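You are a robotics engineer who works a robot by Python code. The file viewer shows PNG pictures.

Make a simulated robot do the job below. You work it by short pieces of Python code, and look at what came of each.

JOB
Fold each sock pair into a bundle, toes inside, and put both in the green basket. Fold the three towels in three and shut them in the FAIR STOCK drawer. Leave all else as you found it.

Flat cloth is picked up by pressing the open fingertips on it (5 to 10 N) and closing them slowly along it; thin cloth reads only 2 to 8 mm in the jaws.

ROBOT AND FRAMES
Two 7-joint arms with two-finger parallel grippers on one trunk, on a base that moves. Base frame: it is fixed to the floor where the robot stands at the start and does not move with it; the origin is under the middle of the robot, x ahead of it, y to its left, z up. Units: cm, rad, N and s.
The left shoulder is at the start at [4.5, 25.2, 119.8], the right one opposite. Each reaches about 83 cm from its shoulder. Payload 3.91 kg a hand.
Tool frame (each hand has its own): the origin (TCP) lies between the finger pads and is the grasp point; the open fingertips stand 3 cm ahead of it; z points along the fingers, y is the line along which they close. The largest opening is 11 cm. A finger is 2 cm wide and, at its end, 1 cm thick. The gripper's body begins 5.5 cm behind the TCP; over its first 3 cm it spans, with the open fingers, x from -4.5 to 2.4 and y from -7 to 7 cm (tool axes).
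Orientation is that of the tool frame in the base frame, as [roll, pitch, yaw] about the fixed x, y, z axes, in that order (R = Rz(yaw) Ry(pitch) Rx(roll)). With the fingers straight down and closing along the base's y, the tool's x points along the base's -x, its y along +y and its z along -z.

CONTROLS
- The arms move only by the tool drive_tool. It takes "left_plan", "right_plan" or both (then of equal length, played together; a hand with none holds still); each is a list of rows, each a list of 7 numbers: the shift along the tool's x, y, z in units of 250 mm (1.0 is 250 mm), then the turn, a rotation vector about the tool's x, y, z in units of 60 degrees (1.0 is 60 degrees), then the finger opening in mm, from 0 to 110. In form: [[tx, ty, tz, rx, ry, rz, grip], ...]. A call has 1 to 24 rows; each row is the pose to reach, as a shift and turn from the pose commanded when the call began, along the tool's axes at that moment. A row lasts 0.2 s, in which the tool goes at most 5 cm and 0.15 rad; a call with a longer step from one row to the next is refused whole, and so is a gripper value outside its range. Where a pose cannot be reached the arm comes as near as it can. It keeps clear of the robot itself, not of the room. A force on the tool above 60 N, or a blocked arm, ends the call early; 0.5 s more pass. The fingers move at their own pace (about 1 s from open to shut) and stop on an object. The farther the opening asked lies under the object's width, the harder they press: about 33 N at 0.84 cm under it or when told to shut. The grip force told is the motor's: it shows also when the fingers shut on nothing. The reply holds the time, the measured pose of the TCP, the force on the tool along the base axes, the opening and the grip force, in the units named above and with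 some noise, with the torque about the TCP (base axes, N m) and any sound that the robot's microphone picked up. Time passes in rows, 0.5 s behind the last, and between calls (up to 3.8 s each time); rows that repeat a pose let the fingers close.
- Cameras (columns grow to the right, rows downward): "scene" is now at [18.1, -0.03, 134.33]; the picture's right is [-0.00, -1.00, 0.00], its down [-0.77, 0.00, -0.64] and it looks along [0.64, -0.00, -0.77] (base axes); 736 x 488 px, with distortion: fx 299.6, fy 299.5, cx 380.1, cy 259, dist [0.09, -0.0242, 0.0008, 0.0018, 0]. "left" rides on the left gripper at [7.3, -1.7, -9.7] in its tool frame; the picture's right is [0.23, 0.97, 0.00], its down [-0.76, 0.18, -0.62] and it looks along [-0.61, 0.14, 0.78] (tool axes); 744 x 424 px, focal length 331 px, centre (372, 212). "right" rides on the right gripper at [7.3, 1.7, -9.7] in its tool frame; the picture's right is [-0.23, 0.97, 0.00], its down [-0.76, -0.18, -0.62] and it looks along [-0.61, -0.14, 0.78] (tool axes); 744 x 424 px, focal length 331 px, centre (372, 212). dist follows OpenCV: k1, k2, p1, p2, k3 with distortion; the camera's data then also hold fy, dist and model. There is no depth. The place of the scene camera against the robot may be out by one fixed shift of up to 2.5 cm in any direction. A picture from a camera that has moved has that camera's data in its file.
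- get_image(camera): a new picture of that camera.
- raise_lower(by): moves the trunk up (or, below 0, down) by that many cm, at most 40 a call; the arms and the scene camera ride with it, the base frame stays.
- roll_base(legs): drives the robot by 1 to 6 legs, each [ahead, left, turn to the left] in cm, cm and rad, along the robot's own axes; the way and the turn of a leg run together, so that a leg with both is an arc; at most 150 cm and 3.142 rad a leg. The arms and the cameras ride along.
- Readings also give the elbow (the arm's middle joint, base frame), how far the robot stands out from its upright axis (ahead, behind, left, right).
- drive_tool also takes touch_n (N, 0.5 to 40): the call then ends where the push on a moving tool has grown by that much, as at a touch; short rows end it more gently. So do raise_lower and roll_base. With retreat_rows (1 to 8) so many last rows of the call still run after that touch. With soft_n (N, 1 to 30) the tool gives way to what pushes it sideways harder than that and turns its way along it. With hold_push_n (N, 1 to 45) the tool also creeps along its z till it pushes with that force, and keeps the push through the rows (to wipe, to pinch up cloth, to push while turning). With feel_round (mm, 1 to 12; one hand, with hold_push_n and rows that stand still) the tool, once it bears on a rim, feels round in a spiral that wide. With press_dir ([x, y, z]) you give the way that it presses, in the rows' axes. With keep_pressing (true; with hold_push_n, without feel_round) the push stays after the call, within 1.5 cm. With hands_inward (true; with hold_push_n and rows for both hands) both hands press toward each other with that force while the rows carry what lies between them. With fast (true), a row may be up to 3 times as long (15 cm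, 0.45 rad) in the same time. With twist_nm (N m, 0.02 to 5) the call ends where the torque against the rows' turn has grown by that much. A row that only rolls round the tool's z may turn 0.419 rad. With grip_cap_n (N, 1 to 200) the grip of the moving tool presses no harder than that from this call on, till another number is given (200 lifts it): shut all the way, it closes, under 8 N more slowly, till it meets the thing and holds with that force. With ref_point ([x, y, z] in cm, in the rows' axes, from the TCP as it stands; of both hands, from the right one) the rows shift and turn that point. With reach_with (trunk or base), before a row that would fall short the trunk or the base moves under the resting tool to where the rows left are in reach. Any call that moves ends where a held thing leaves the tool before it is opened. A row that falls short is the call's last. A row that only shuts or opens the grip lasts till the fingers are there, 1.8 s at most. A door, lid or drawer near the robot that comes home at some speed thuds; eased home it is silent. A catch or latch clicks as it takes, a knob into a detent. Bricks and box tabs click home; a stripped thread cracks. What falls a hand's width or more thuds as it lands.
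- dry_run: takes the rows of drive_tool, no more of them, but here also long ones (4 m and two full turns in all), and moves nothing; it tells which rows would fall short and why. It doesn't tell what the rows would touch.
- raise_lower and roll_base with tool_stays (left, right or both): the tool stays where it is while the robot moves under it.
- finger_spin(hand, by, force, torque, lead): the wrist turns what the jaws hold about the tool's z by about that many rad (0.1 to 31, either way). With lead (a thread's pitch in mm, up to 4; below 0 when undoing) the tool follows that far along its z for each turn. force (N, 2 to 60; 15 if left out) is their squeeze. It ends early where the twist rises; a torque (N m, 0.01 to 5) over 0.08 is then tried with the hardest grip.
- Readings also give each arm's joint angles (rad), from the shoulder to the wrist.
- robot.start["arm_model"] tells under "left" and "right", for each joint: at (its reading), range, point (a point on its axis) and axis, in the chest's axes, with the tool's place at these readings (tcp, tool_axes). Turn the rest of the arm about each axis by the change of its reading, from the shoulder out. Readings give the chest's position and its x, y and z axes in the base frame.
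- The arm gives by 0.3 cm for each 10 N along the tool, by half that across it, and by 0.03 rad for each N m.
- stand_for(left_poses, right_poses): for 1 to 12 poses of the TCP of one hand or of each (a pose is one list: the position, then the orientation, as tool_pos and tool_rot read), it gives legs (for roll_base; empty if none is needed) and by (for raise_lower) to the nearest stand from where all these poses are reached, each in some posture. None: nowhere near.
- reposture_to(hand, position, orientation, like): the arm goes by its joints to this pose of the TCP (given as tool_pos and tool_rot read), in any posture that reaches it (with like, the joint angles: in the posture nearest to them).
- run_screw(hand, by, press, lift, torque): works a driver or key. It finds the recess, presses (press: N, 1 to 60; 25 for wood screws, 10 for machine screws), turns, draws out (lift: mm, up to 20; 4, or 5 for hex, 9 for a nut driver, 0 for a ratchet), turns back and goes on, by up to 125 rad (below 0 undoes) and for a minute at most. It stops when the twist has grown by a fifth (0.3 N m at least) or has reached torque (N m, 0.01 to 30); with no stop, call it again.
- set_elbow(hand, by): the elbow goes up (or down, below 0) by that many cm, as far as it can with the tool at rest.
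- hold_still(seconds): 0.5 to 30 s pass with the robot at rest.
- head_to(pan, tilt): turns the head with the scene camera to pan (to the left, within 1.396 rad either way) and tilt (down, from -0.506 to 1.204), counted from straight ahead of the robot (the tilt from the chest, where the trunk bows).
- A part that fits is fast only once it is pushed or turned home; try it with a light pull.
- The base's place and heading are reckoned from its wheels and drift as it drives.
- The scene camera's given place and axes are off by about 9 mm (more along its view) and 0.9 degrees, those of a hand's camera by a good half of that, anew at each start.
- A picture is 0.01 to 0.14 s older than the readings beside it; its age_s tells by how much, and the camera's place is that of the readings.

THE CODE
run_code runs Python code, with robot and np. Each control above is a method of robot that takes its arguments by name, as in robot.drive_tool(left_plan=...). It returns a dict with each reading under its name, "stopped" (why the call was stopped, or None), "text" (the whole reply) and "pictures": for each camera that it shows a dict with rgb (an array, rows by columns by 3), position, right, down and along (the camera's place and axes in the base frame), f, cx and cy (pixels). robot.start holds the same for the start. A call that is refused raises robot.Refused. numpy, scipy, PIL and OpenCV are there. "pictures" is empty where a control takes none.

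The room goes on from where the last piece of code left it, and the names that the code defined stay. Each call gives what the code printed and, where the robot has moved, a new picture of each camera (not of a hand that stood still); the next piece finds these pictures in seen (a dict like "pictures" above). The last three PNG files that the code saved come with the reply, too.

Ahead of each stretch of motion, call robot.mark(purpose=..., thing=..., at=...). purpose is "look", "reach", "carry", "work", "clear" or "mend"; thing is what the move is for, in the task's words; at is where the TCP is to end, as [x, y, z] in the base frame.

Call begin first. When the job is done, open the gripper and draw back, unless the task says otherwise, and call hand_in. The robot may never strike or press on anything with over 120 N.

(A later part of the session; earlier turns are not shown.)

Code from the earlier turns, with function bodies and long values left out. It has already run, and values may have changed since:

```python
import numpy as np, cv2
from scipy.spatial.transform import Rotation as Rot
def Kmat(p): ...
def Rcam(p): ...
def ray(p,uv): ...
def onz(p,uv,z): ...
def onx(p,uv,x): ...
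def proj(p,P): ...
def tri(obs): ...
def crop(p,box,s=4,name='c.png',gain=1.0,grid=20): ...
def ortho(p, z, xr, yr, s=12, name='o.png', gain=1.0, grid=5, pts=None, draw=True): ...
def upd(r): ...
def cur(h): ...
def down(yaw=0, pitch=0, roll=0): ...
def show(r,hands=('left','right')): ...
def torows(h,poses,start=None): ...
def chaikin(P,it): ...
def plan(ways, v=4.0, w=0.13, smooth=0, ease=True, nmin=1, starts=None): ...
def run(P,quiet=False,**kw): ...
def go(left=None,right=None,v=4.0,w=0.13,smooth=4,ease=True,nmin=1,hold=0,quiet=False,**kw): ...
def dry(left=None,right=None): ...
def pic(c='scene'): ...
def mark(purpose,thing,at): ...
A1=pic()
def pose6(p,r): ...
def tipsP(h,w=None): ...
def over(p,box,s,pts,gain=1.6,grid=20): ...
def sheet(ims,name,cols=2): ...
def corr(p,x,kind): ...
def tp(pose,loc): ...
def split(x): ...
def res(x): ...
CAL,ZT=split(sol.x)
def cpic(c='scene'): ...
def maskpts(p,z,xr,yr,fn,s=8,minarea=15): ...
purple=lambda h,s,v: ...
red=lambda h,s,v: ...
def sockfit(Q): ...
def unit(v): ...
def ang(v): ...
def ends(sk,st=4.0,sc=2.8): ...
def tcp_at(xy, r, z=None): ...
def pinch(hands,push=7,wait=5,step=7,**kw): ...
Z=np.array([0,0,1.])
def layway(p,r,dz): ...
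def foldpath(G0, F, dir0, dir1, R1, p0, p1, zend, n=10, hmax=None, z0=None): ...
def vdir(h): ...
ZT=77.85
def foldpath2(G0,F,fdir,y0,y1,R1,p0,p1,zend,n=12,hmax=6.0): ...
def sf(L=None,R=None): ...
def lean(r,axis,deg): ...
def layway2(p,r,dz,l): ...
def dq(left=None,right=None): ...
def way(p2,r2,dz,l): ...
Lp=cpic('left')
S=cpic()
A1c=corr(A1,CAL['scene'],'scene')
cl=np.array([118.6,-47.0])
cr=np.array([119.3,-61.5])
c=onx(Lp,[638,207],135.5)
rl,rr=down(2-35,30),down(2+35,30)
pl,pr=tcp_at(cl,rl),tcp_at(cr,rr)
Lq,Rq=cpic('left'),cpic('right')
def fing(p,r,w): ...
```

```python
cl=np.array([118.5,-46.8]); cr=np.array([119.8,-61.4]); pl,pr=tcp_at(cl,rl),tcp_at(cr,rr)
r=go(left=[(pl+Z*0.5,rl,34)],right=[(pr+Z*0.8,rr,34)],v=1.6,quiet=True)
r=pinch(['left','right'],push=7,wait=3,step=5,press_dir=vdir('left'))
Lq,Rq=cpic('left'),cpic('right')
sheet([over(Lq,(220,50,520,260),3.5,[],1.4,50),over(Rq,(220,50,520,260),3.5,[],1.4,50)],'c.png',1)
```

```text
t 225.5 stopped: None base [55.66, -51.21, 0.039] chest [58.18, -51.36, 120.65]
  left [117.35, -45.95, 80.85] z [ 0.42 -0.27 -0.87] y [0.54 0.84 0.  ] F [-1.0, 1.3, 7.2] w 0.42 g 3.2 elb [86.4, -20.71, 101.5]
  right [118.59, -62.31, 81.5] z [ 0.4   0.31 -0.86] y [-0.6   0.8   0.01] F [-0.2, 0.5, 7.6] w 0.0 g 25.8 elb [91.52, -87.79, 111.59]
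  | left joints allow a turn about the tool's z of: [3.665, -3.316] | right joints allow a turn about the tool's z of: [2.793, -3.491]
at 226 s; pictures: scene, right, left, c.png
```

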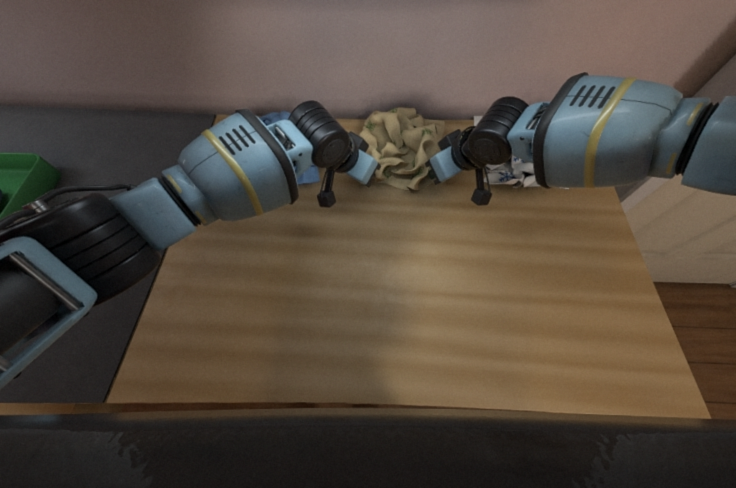

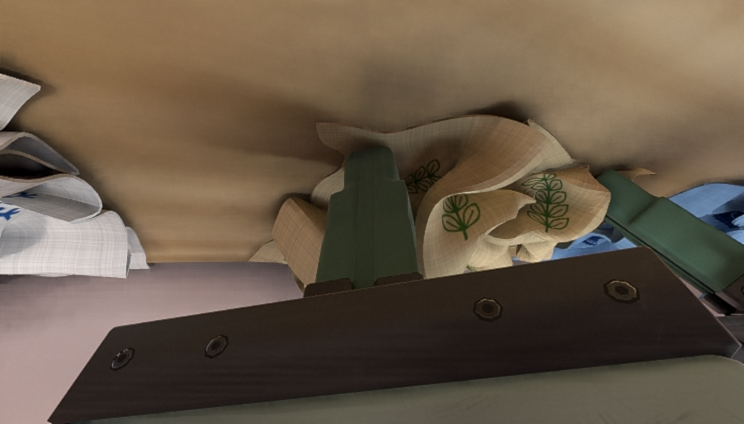

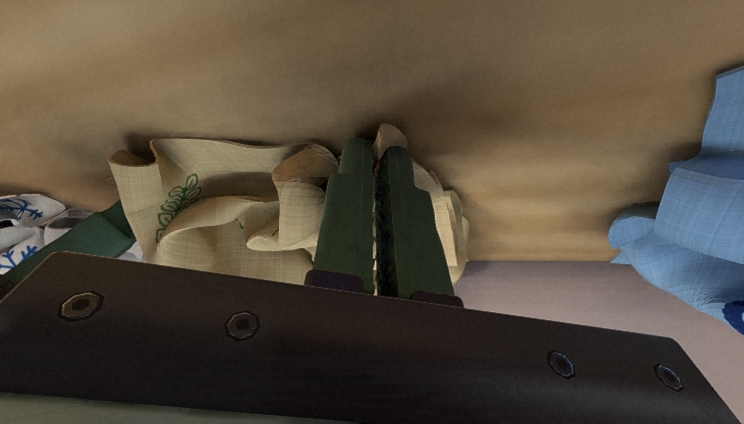

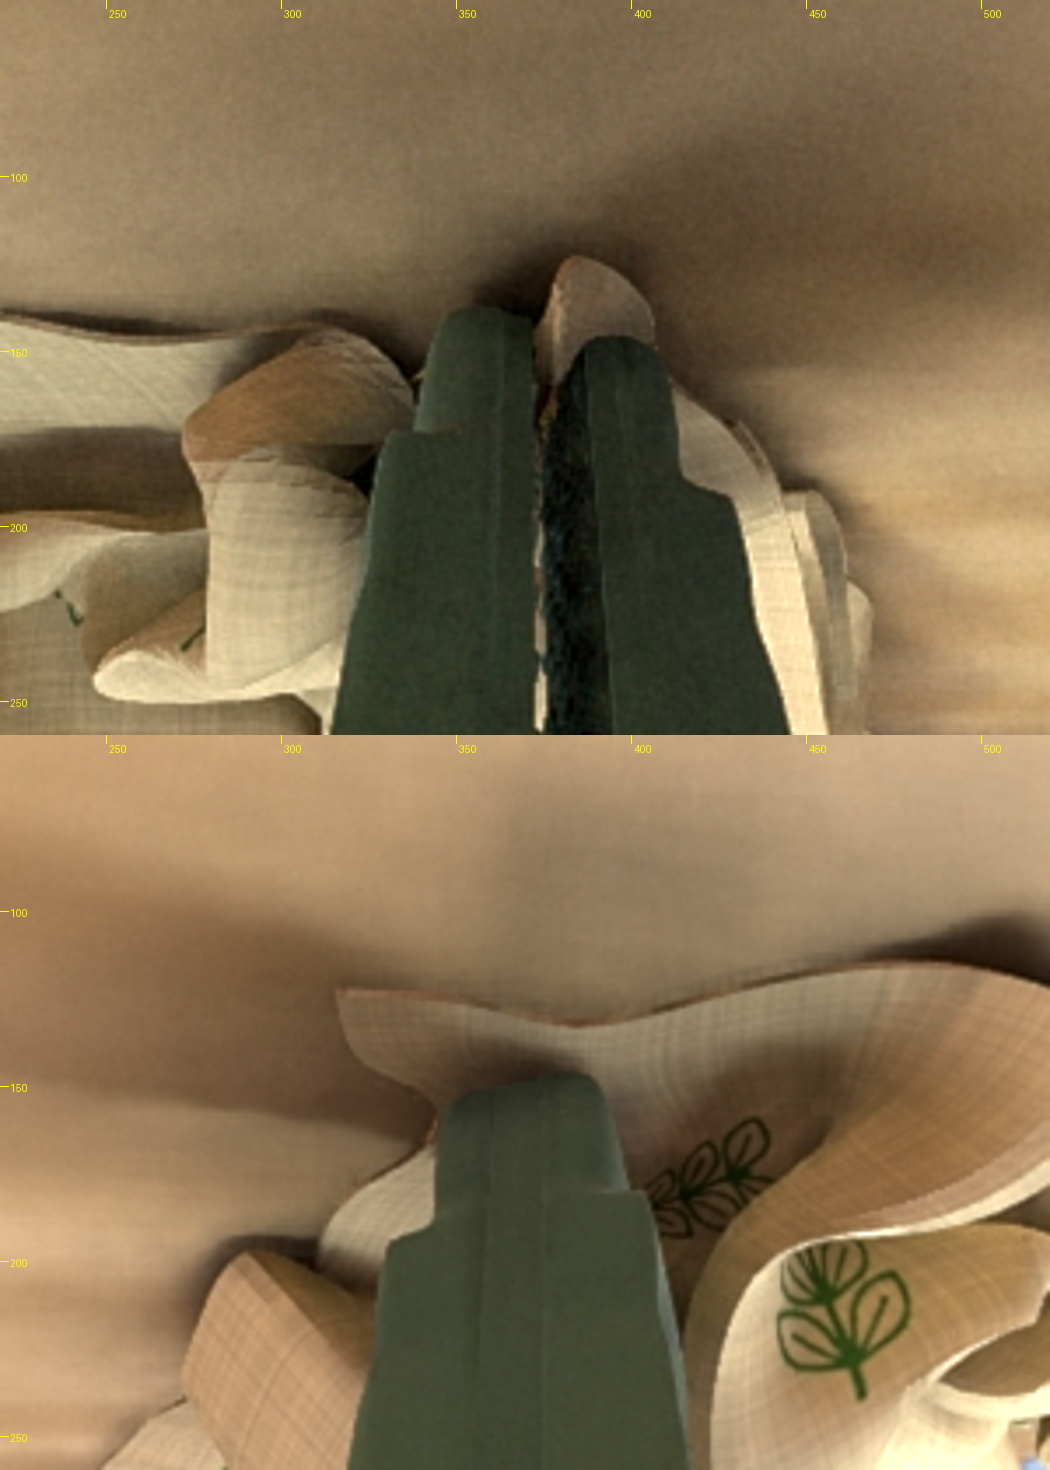

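```python
rr=down(2+40,18); pr=tcp_at(cr,rr)
print(dq(right=[(pr+Z*2.5,rr),(pr,rr)]))
mark('mend','beige towel',pr)
p,q=cur('right')
r=go(right=[(p+Z*1.5,None,0),(pr+Z*3.0+[-.7,-.5,0],rr,48)],v=1.6,smooth=1)
Rq=cpic('right'); over(Rq,(200,20,560,280),3.5,proj(Rq,[[*cr,ZT+.2]]+fing(pr,rr,4.8)),1.4,50).save('c.png')
```

```text
OK
t 226.9 stopped: None base [55.66, -51.21, 0.039] chest [58.23, -51.38, 120.64]
  right [118.37, -62.55, 83.7] z [ 0.23  0.2  -0.95] y [-0.67  0.74 -0.01] F [0.2, 0.4, 0.4] w 4.79 g 0.0 elb [92.7, -85.4, 113.41]
  | right joints allow a turn about the tool's z of: [2.793, -3.142]
at 227 s; pictures: scene, right, c.png
```

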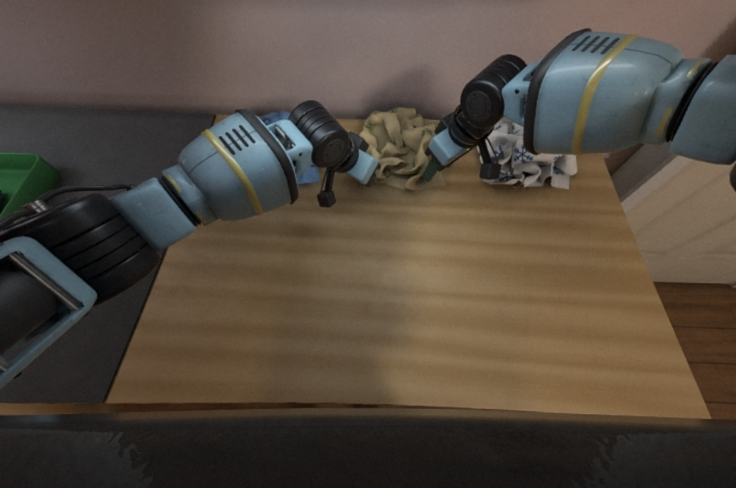

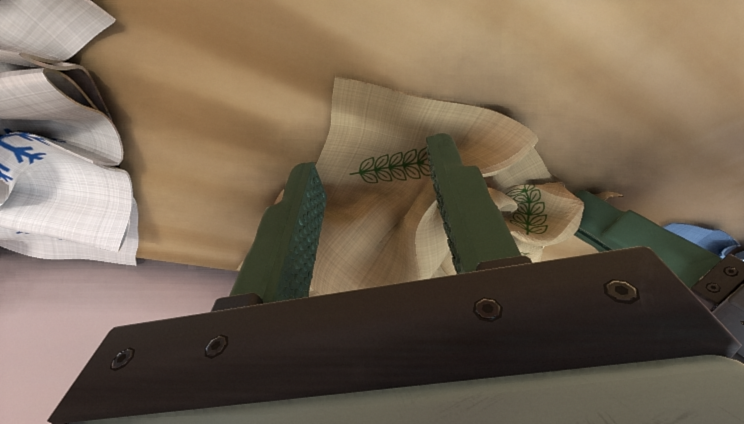

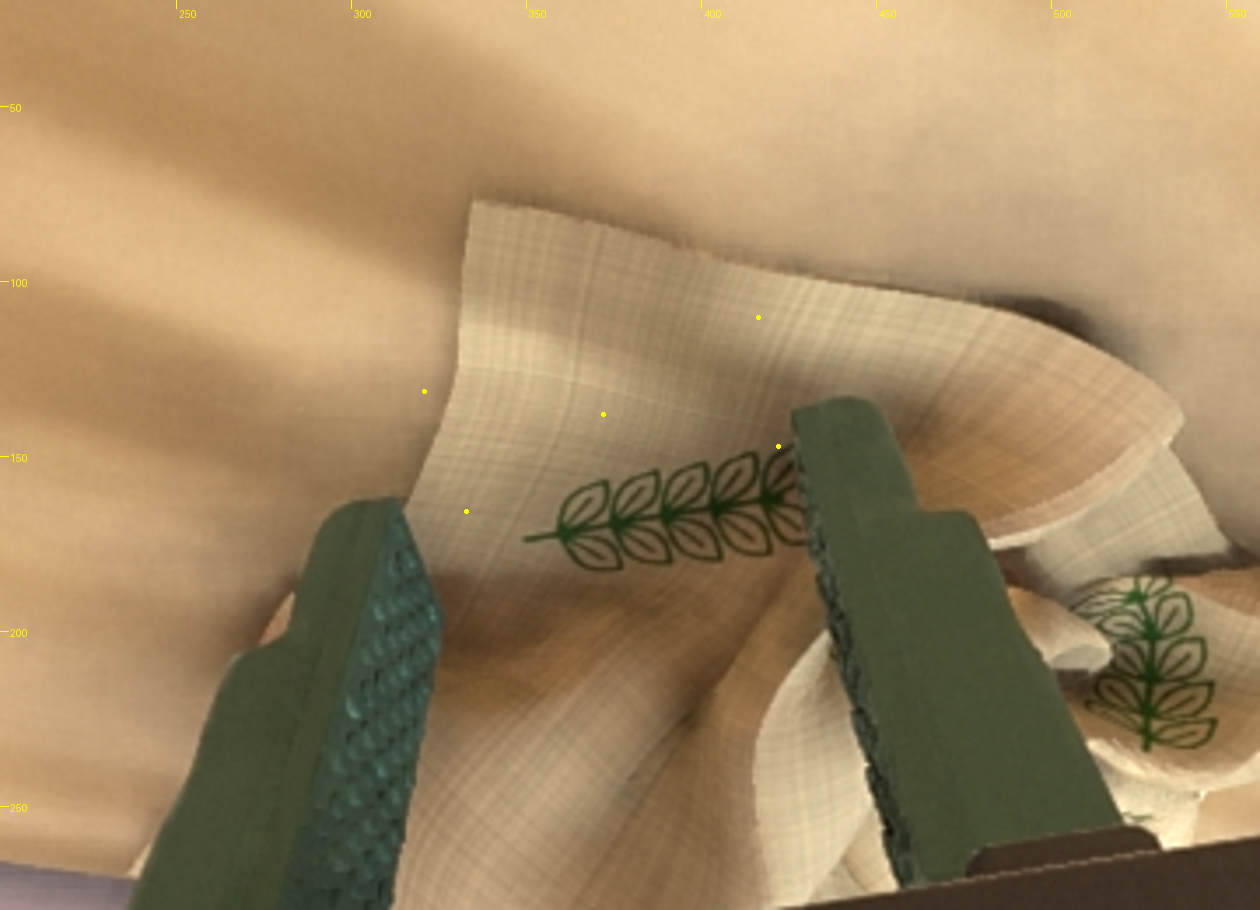

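```python
K=onz(Rq,[335,77],ZT+.2)[:2]; e1=unit(onz(Rq,[430,100],ZT+.2)[:2]-K); e2=unit(onz(Rq,[315,165],ZT+.2)[:2]-K); print(K,e1,e2)
dg=unit(e1+e2); cr=K+dg*3.7; rr=down(ang(dg),15); pr=tcp_at(cr,rr); print(cr,ang(dg),dq(right=[(pr,rr)]))
r=go(right=[(pr+Z*0.8,rr,46)],v=1.6,quiet=True)
r=pinch(['right'],push=8,wait=4,step=4,press_dir=vdir('right'))
Rq=cpic('right'); over(Rq,(220,50,520,260),3.5,[],1.4,50).save('c.png')
```

```text
[117.49 -64.47] [-0.2   0.98] [0.98 0.22]
[119.5  -61.37] 57.05711013167964 OK
t 236.3 stopped: None base [55.66, -51.21, 0.039] chest [58.18, -51.38, 120.65]
  right [119.15, -61.96, 81.56] z [ 0.14  0.22 -0.96] y [-0.84  0.55 -0.  ] F [-0.1, -1.4, 8.4] w 0.22 g 32.6 elb [92.79, -82.51, 111.0]
  | right joints allow a turn about the tool's z of: [3.316, -2.618]
at 236 s; pictures: scene, right, c.png
```

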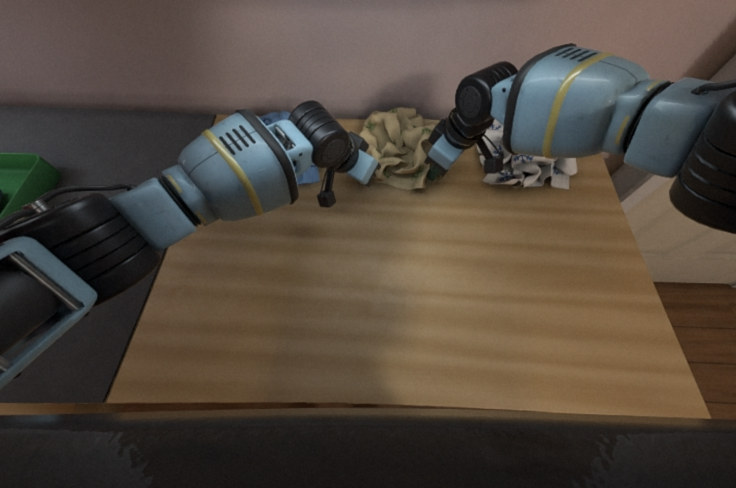

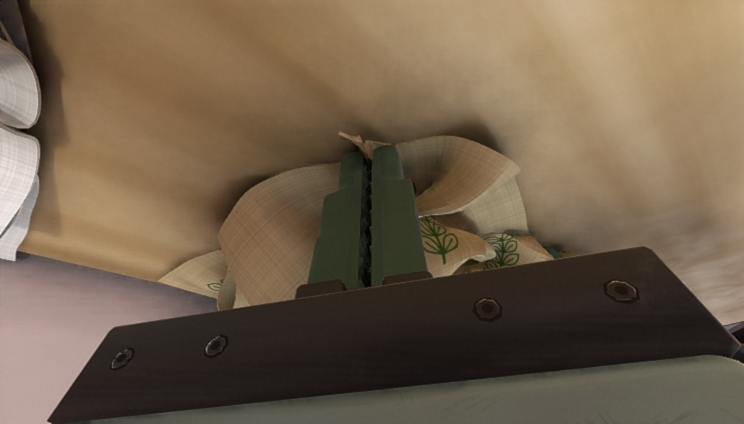

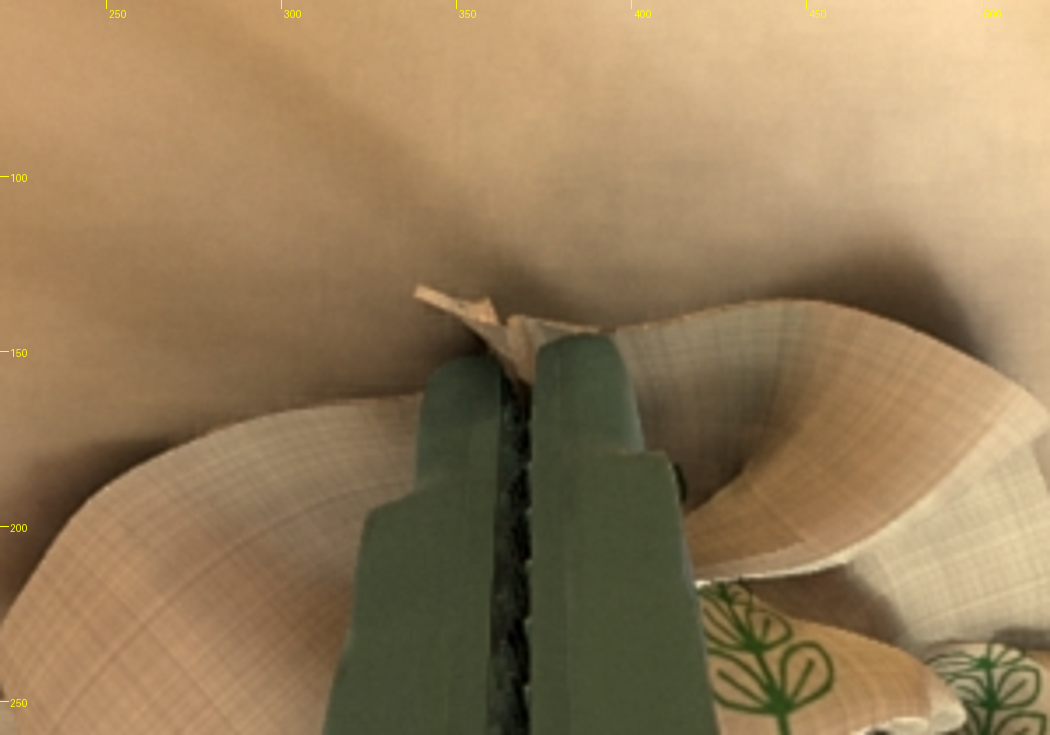

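```python
pl,ql=cur('left'); pr,qr=cur('right')
rl,rr=down(2-35,30),down(2+50,22)
Lw=[(pl+[-2,0,5],ql),([101,-44,95],rl),([93,-41,112],rl)]; Rw=[(pr+[-2,0,5],qr),([101.8,-65,95],rr),([94,-67,112],rr)]
t=dq(left=Lw,right=Rw); print(t)
if t=='OK':
    mark('carry','beige towel',[93,-41,112])
    r=go(left=Lw,right=Rw,v=3,smooth=6)
S=cpic(); crop(S,(120,40,660,420),2.6,'c.png',1.3,50)
```

```text
OK
t 239.7 stopped: None base [55.66, -51.21, 0.039] chest [58.27, -51.35, 120.73]
  left [93.02, -41.03, 111.64] z [ 0.41 -0.27 -0.87] y [ 0.54  0.84 -0.  ] F [0.2, -0.2, 0.1] w 0.28 g 33.0 elb [86.7, -7.89, 115.21]
  right [94.07, -67.06, 111.7] z [ 0.22  0.29 -0.93] y [-0.79  0.61  0.01] F [-0.4, -0.4, 0.8] w 0.22 g 33.1 elb [81.4, -102.19, 126.89]
  | left joints allow a turn about the tool's z of: [4.014, -2.094] | right joints allow a turn about the tool's z of: [2.443, -3.491]
at 240 s; pictures: scene, right, left, c.png
```

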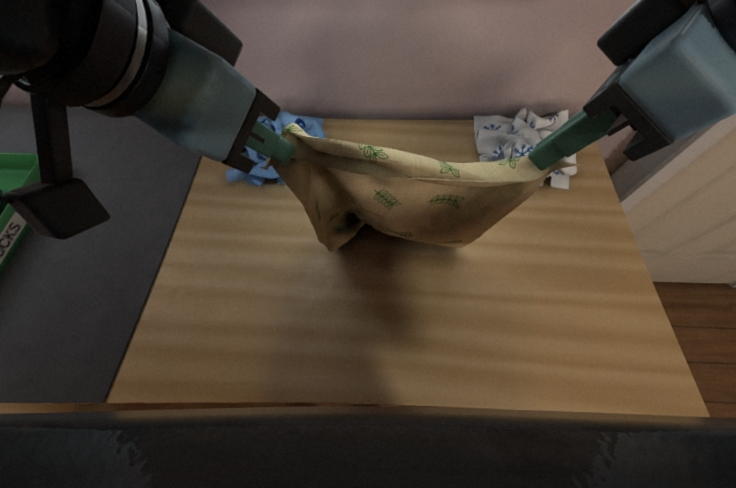

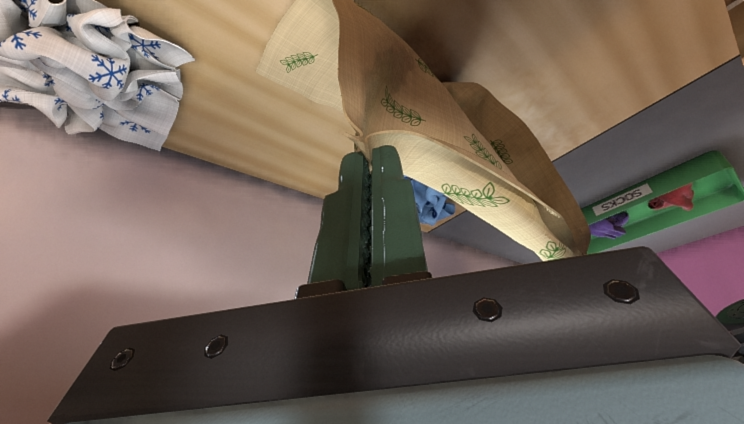

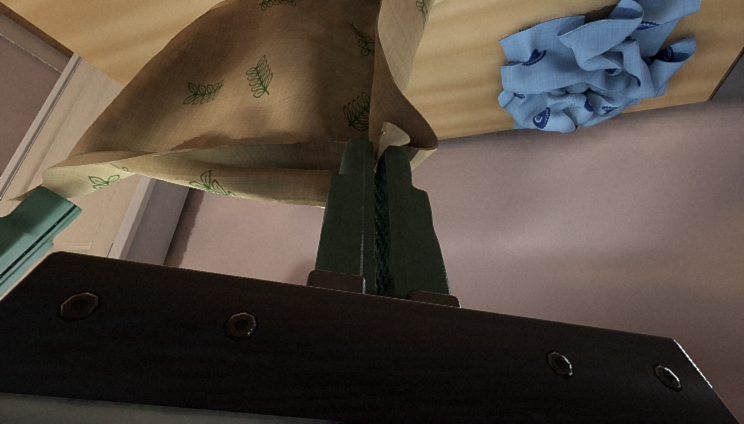

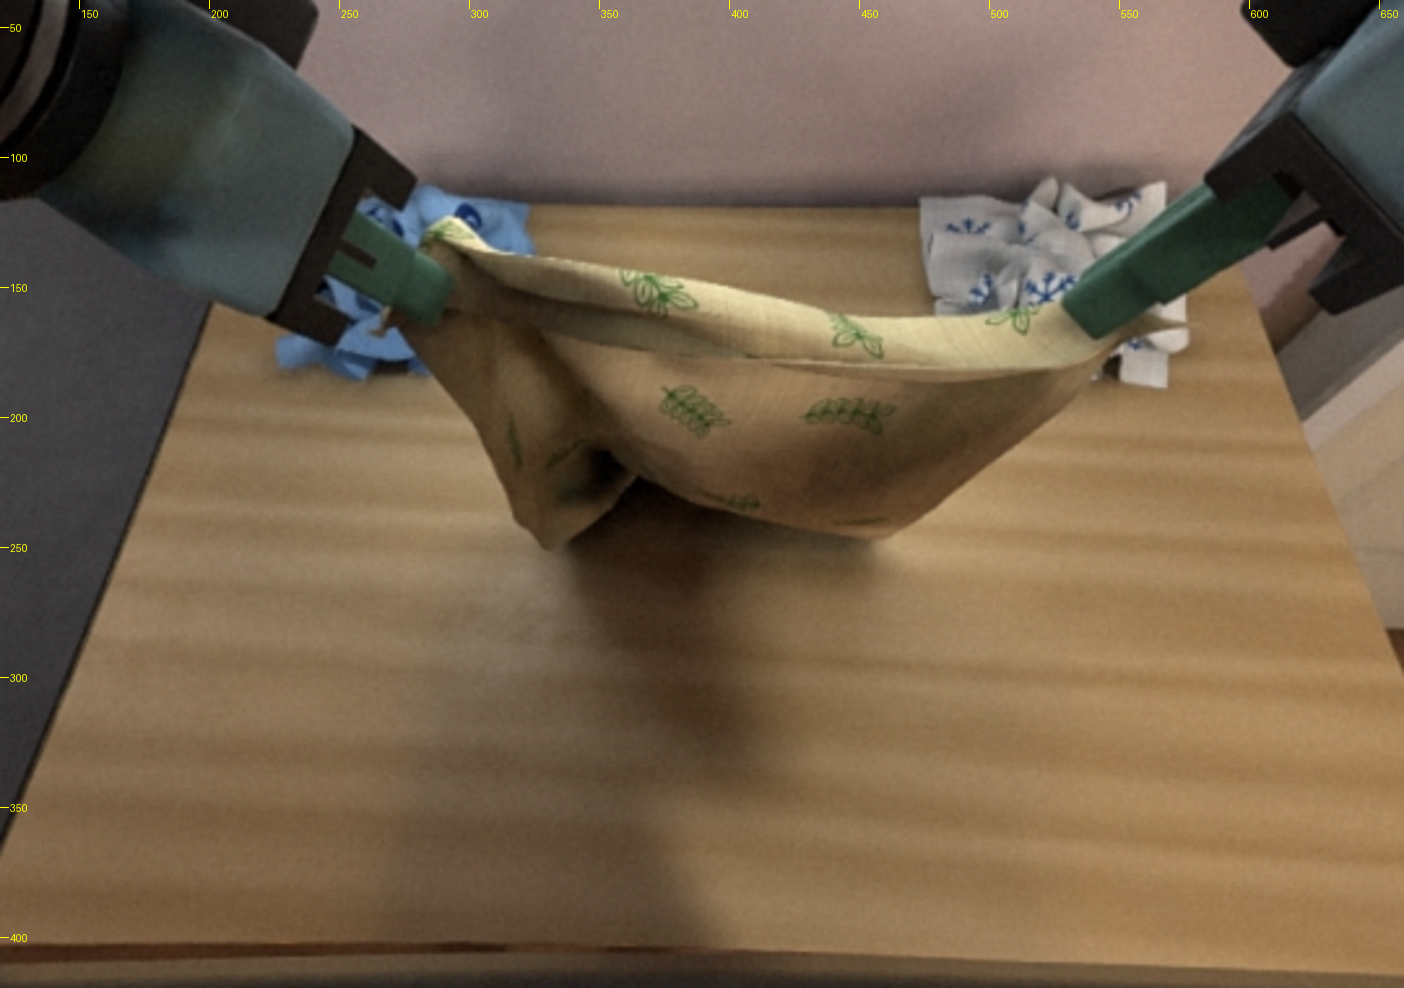

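```python
mark('work','beige towel',[93,-37,115])
r=go(left=[([93,-36,115],None)],right=[([94.2,-72,115],None)],v=0.6,ease=False,touch_n=2.5)
S=cpic(); crop(S,(120,0,700,380),2.4,'c.png',1.3,50)
def tip(h,d=2.4): p,q=cur(h); return p+q.apply([0,0,d])
print(tip('left'),tip('right'),np.linalg.norm(tip('left')-tip('right')))
```

```text
t 241.3 stopped: stopped in row 4 (left hand): the force on the tool changed by as much as was asked; the commanded pose now lies on the row's line, as far along as the tool got base [55.67, -51.21, 0.039] chest [58.27, -51.36, 120.74]
  left [92.98, -40.31, 112.16] z [ 0.41 -0.27 -0.87] y [ 0.55  0.84 -0.  ] F [0.0, -2.6, -0.1] w 0.28 g 33.1 elb [86.31, -7.3, 115.4]
  right [94.17, -67.86, 112.21] z [ 0.22  0.3  -0.93] y [-0.79  0.61  0.01] F [0.1, 2.0, 0.8] w 0.22 g 33.2 elb [80.71, -102.78, 126.78]
  | left joints allow a turn about the tool's z of: [4.014, -2.094] | right joints allow a turn about the tool's z of: [2.443, -3.491] | stopped in row 4 (left hand): the force on the tool changed by as much as was asked; the commanded pose now lies on the row's line, as far along as the tool got
[ 93.98 -40.97 110.08] [ 94.71 -67.15 109.98] 26.189732295124752
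at 242 s; pictures: scene, right, left, c.png
```

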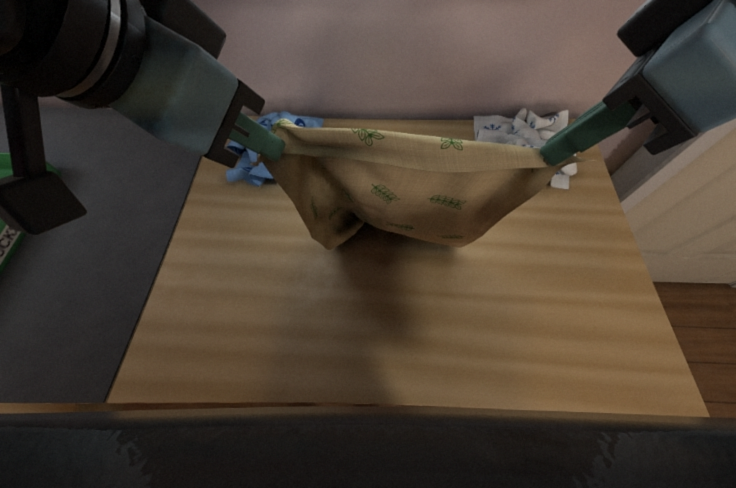

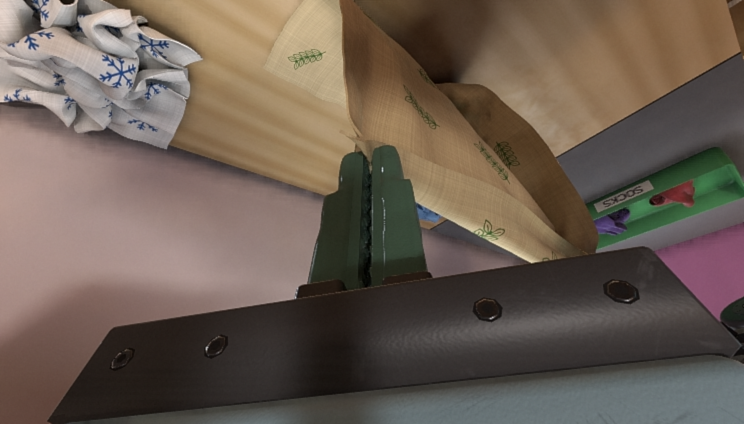

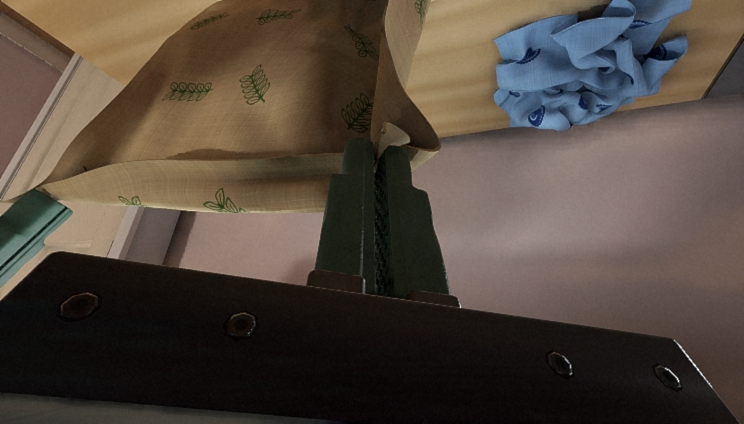

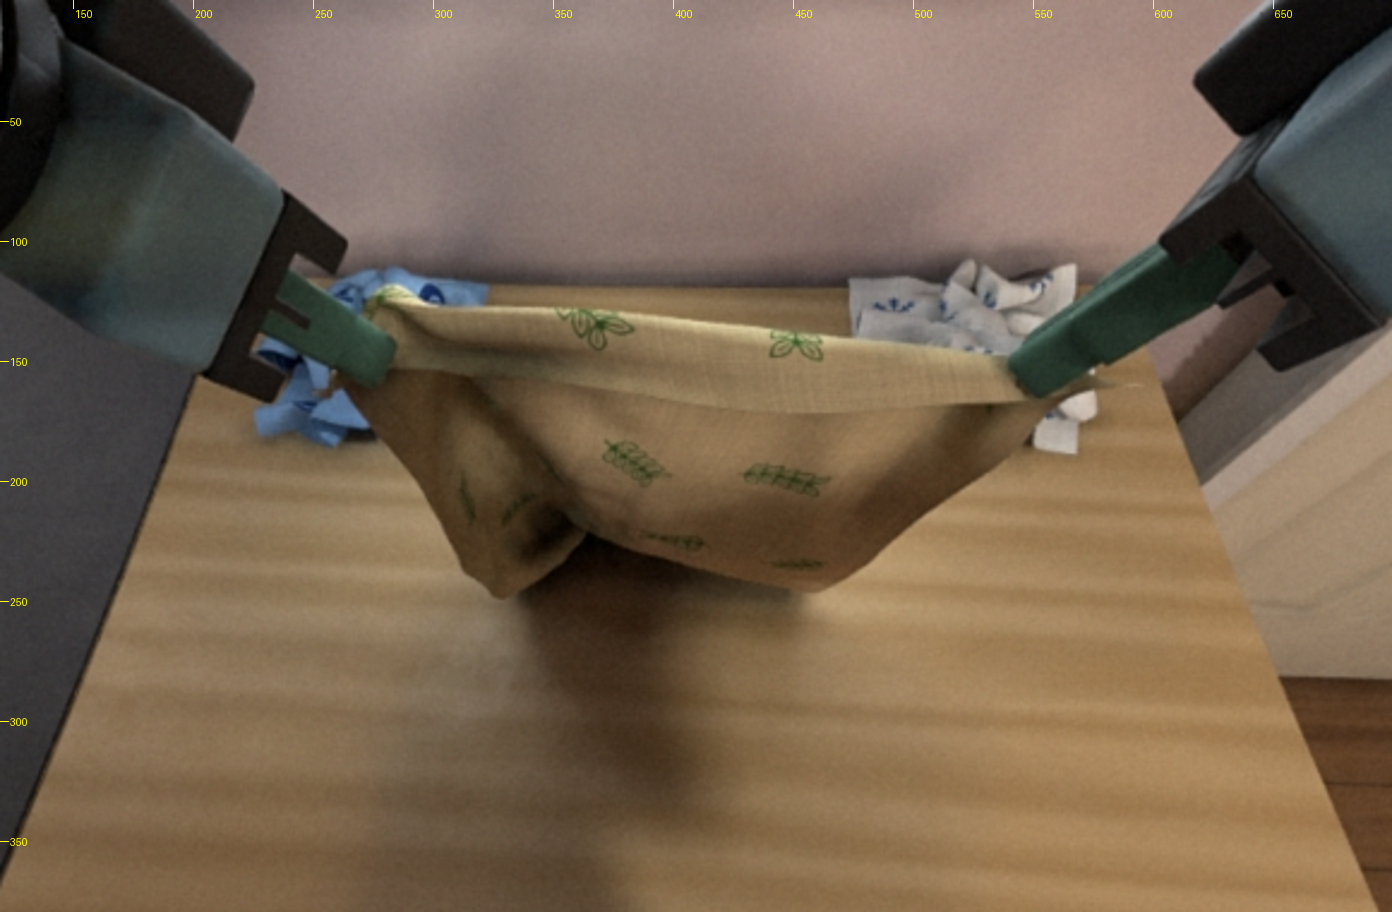

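```python
def axes(hd):
    a=np.radians(hd); return np.array([np.cos(a),np.sin(a),0]),np.array([-np.sin(a),np.cos(a),0])
fw,lf=axes(2.0)
Q0={'left':cur('left')[1],'right':cur('right')[1]}; SEP=25.8
def two(c,flip,sep=None,g=None,dz=(0,0.3)):
    # grips (2.4 cm along the fingers) either side of centre c, hands turned by flip degrees about the held edge (fingers swing backward)
    sep=SEP if sep is None else sep; out=[]
    for h,s,d in(('left',1,dz[0]),('right',-1,dz[1])):
        q=Rot.from_rotvec(lf*np.radians(flip))*Q0[h]
        out.append((np.array(c,float)+lf*s*sep/2+Z*d-q.apply([0,0,2.4]),q,g))
    return out
def go2(ws,**kw): return go(left=[w[0] for w in ws],right=[w[1] for w in ws],**kw)
def dq2(ws): return dq(left=[w[0] for w in ws],right=[w[1] for w in ws])
def mid(): return (tip('left')+tip('right'))/2
mark('carry','beige towel',[84,-40,126])
r=upd(robot.roll_base(legs=[[-8,0,0]])); show(r)
c=mid(); W=[two([84,c[1],124],40)]; t=dq2(W); print(t)
if t=='OK': r=go2(W,v=3)
S=cpic(); crop(S,(0,0,736,488),2,'c.png',1.3,50)
```

```text
t 243.4 stopped: None base [47.94, -51.72, 0.034] chest [50.47, -51.65, 120.73]
  left [85.19, -40.64, 112.1] z [ 0.41 -0.27 -0.87] y [ 0.55  0.84 -0.  ] F [0.0, -2.4, -0.2] w 0.28 g 33.1 elb [78.49, -7.62, 115.32]
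  right [86.35, -68.16, 112.17] z [ 0.22  0.3  -0.93] y [-0.79  0.61  0.01] F [0.2, 2.4, 0.9] w 0.22 g 33.1 elb [72.8, -103.09, 126.79]
OK
t 245.6 stopped: None base [47.92, -51.72, 0.034] chest [50.39, -51.69, 120.73]
  left [84.0, -40.74, 126.36] z [-0.24 -0.3  -0.93] y [ 0.42  0.83 -0.37] F [0.1, -0.7, -0.1] w 0.28 g 33.5 elb [79.4, -10.31, 128.0]
  right [85.32, -67.91, 126.45] z [-0.42  0.28 -0.86] y [-0.61  0.62  0.5 ] F [-0.6, 0.0, -0.2] w 0.2 g 32.9 elb [77.1, -96.99, 132.01]
  | left joints allow a turn about the tool's z of: [4.014, -2.618] | right joints allow a turn about the tool's z of: [2.967, -3.665]
at 246 s; pictures: scene, right, left, c.png
```

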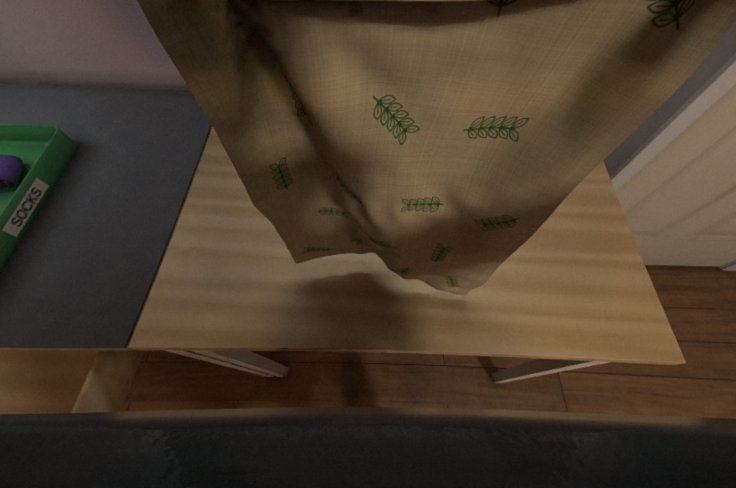

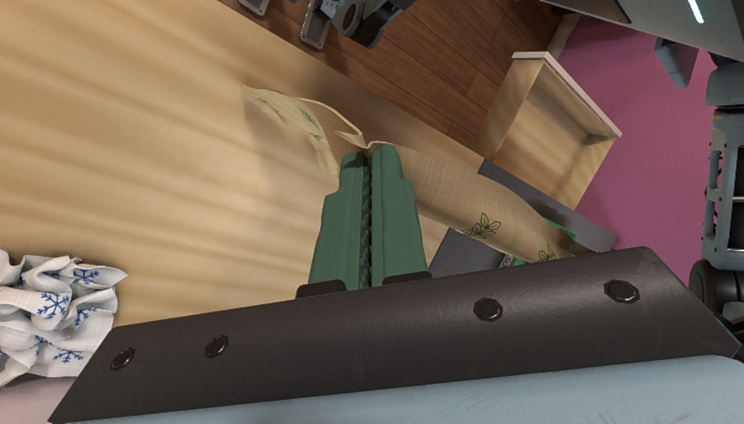

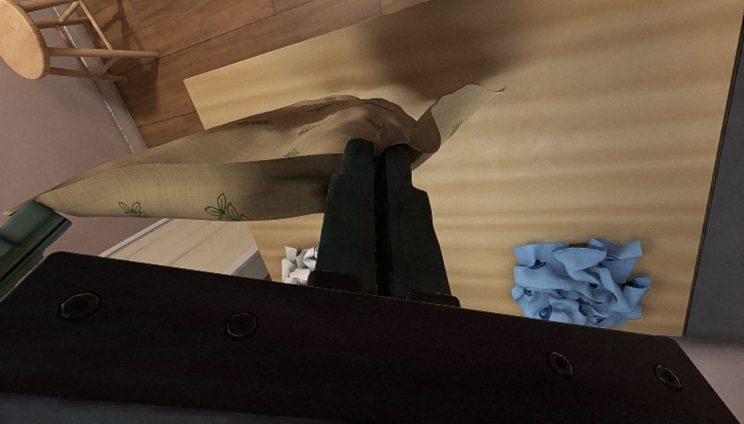

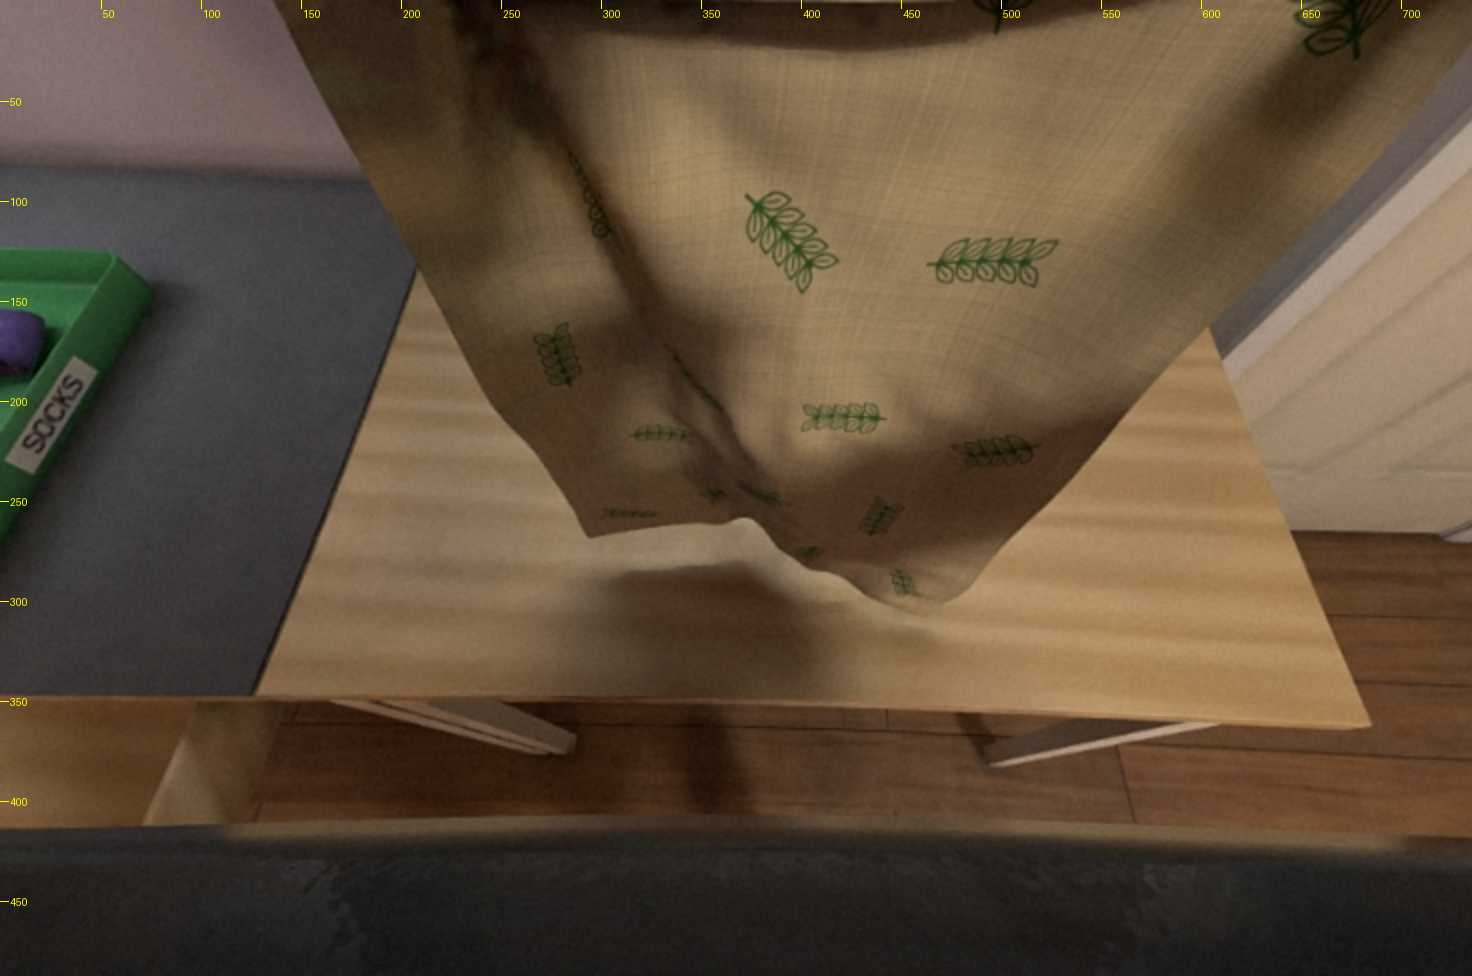

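```python
Lq,Rq=cpic('left'),cpic('right')
bl=tri([(S,[294,268.5]),(Lq,[506,89])]); br=tri([(S,[466,303]),(Rq,[242,86])])
print(bl,br,tip('left'),tip('right'))
print('edge',onz(S,[[127,347],[685,363]],ZT))
sheet([crop(Lq,(280,60,540,200),5,'tmp.bmp',1.6),crop(Rq,(200,50,460,190),5,'tmp.bmp',1.4)],'c.png',1)
```

```text
(array([ 86.63, -36.68,  82.05]), [0.7398259203695314, 0.7398259203695305]) (array([ 82.93, -66.77,  78.19]), [0.5846902380641011, 0.5846902380640848]) [ 83.43 -41.45 124.14] [ 84.3  -67.24 124.38]
edge [[  72.61  -10.44   77.85]
 [  74.75 -100.27   77.85]]
at 248 s; pictures: c.png
```

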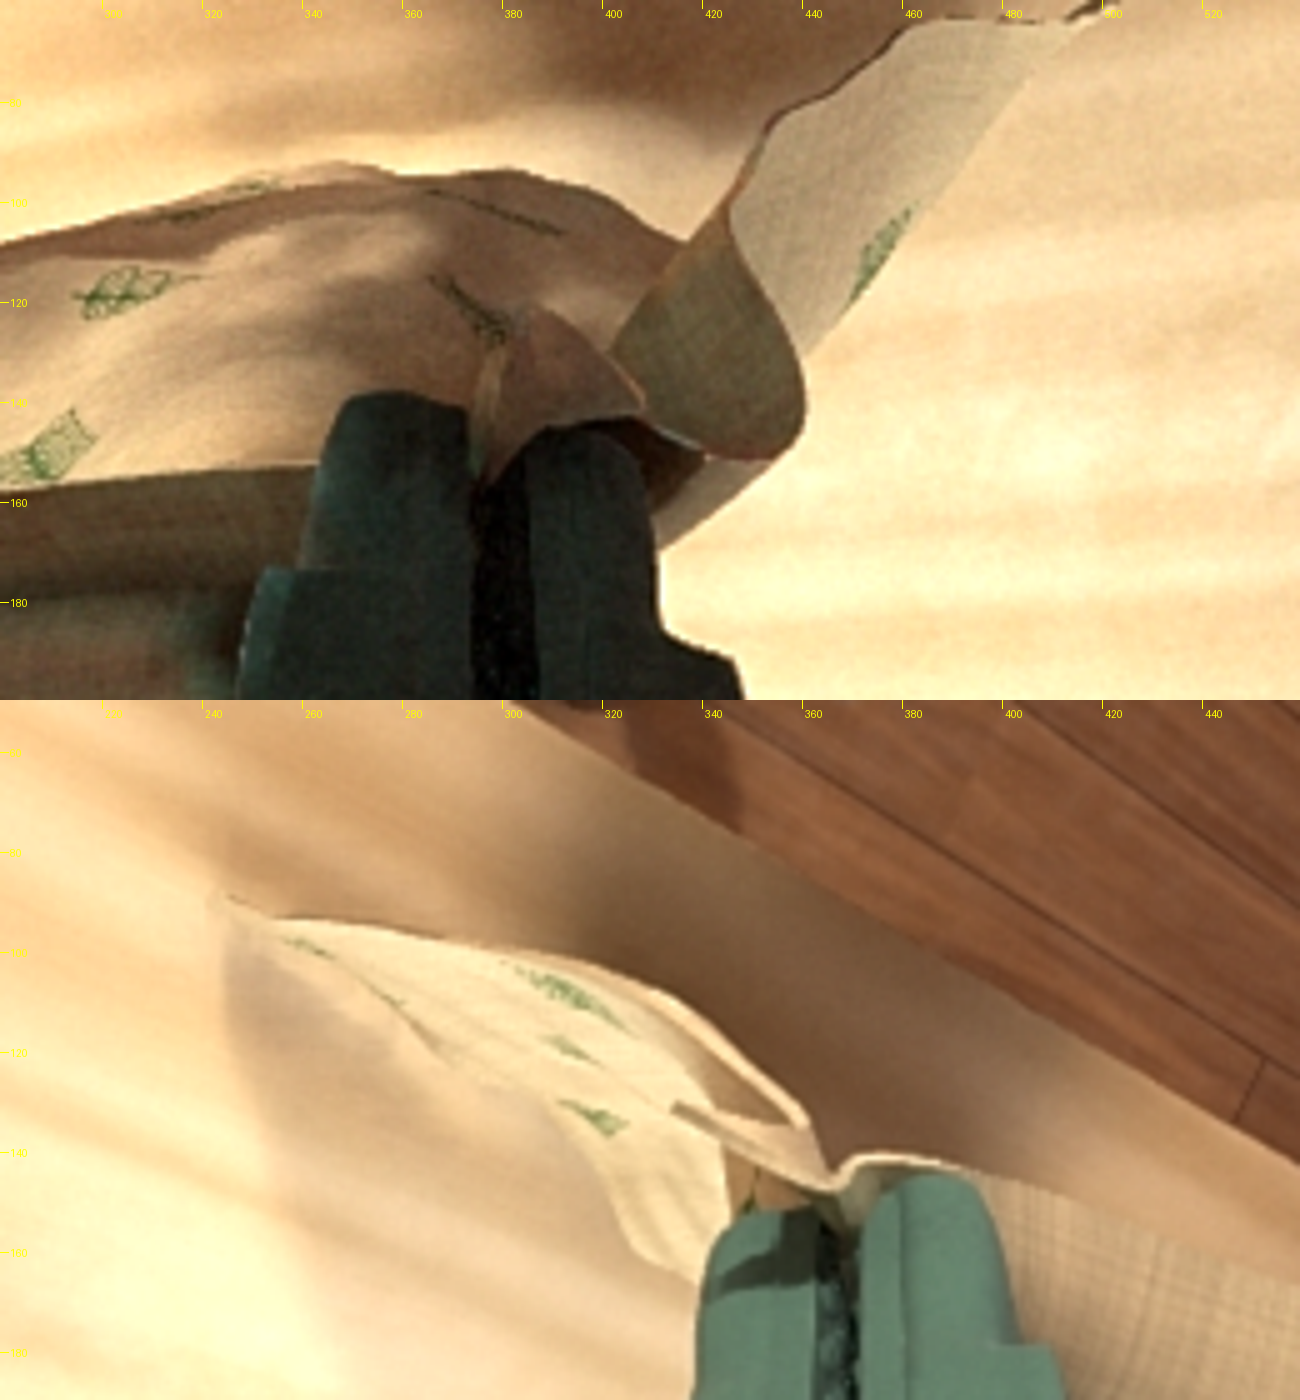

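```python
def cp(x,z,y0=-54.5): return np.array([x,y0+(x-84)*np.tan(np.radians(2.0)),z])
def two(c,flip,sep=None,g=None,dz=(0,0.3),dx=(0,0)):
    sep=SEP if sep is None else sep; out=[]
    for h,s,d,e in(('left',1,dz[0],dx[0]),('right',-1,dz[1],dx[1])):
        q=Rot.from_rotvec(lf*np.radians(flip))*Q0[h]
        out.append((np.array(c,float)+lf*s*sep/2+Z*d+fw*e-q.apply([0,0,2.4]),q,g))
    return out
W=[two(cp(76,124.8),40,25.8,dz=(-1.2,1.5)),two(cp(76.5,120.5),38,25.8,dz=(-1.2,1.5)),two(cp(90,108),20,25.8,dz=(-0.8,1.1),dx=(-.5,.5)),two(cp(100,99),0,25.8,dz=(-.5,.8),dx=(-.8,.8)),two(cp(108.5,91),-15,25.8,dx=(-1.2,1.2))]
t=dq2(W); print(t)
if t=='OK':
    mark('work','beige towel',W[-1][0][0])
    r=go2(W,v=2.6,smooth=2.5)
S=cpic(); ortho(S,ZT+.2,(68,125),(-85,-25),18,'c.png',1.4)
```

```text
left: row 1 (row 1: the arm would meet the robot's body; short by 0.5 cm and 0.0 rad
at 248 s; pictures: scene, c.png
```

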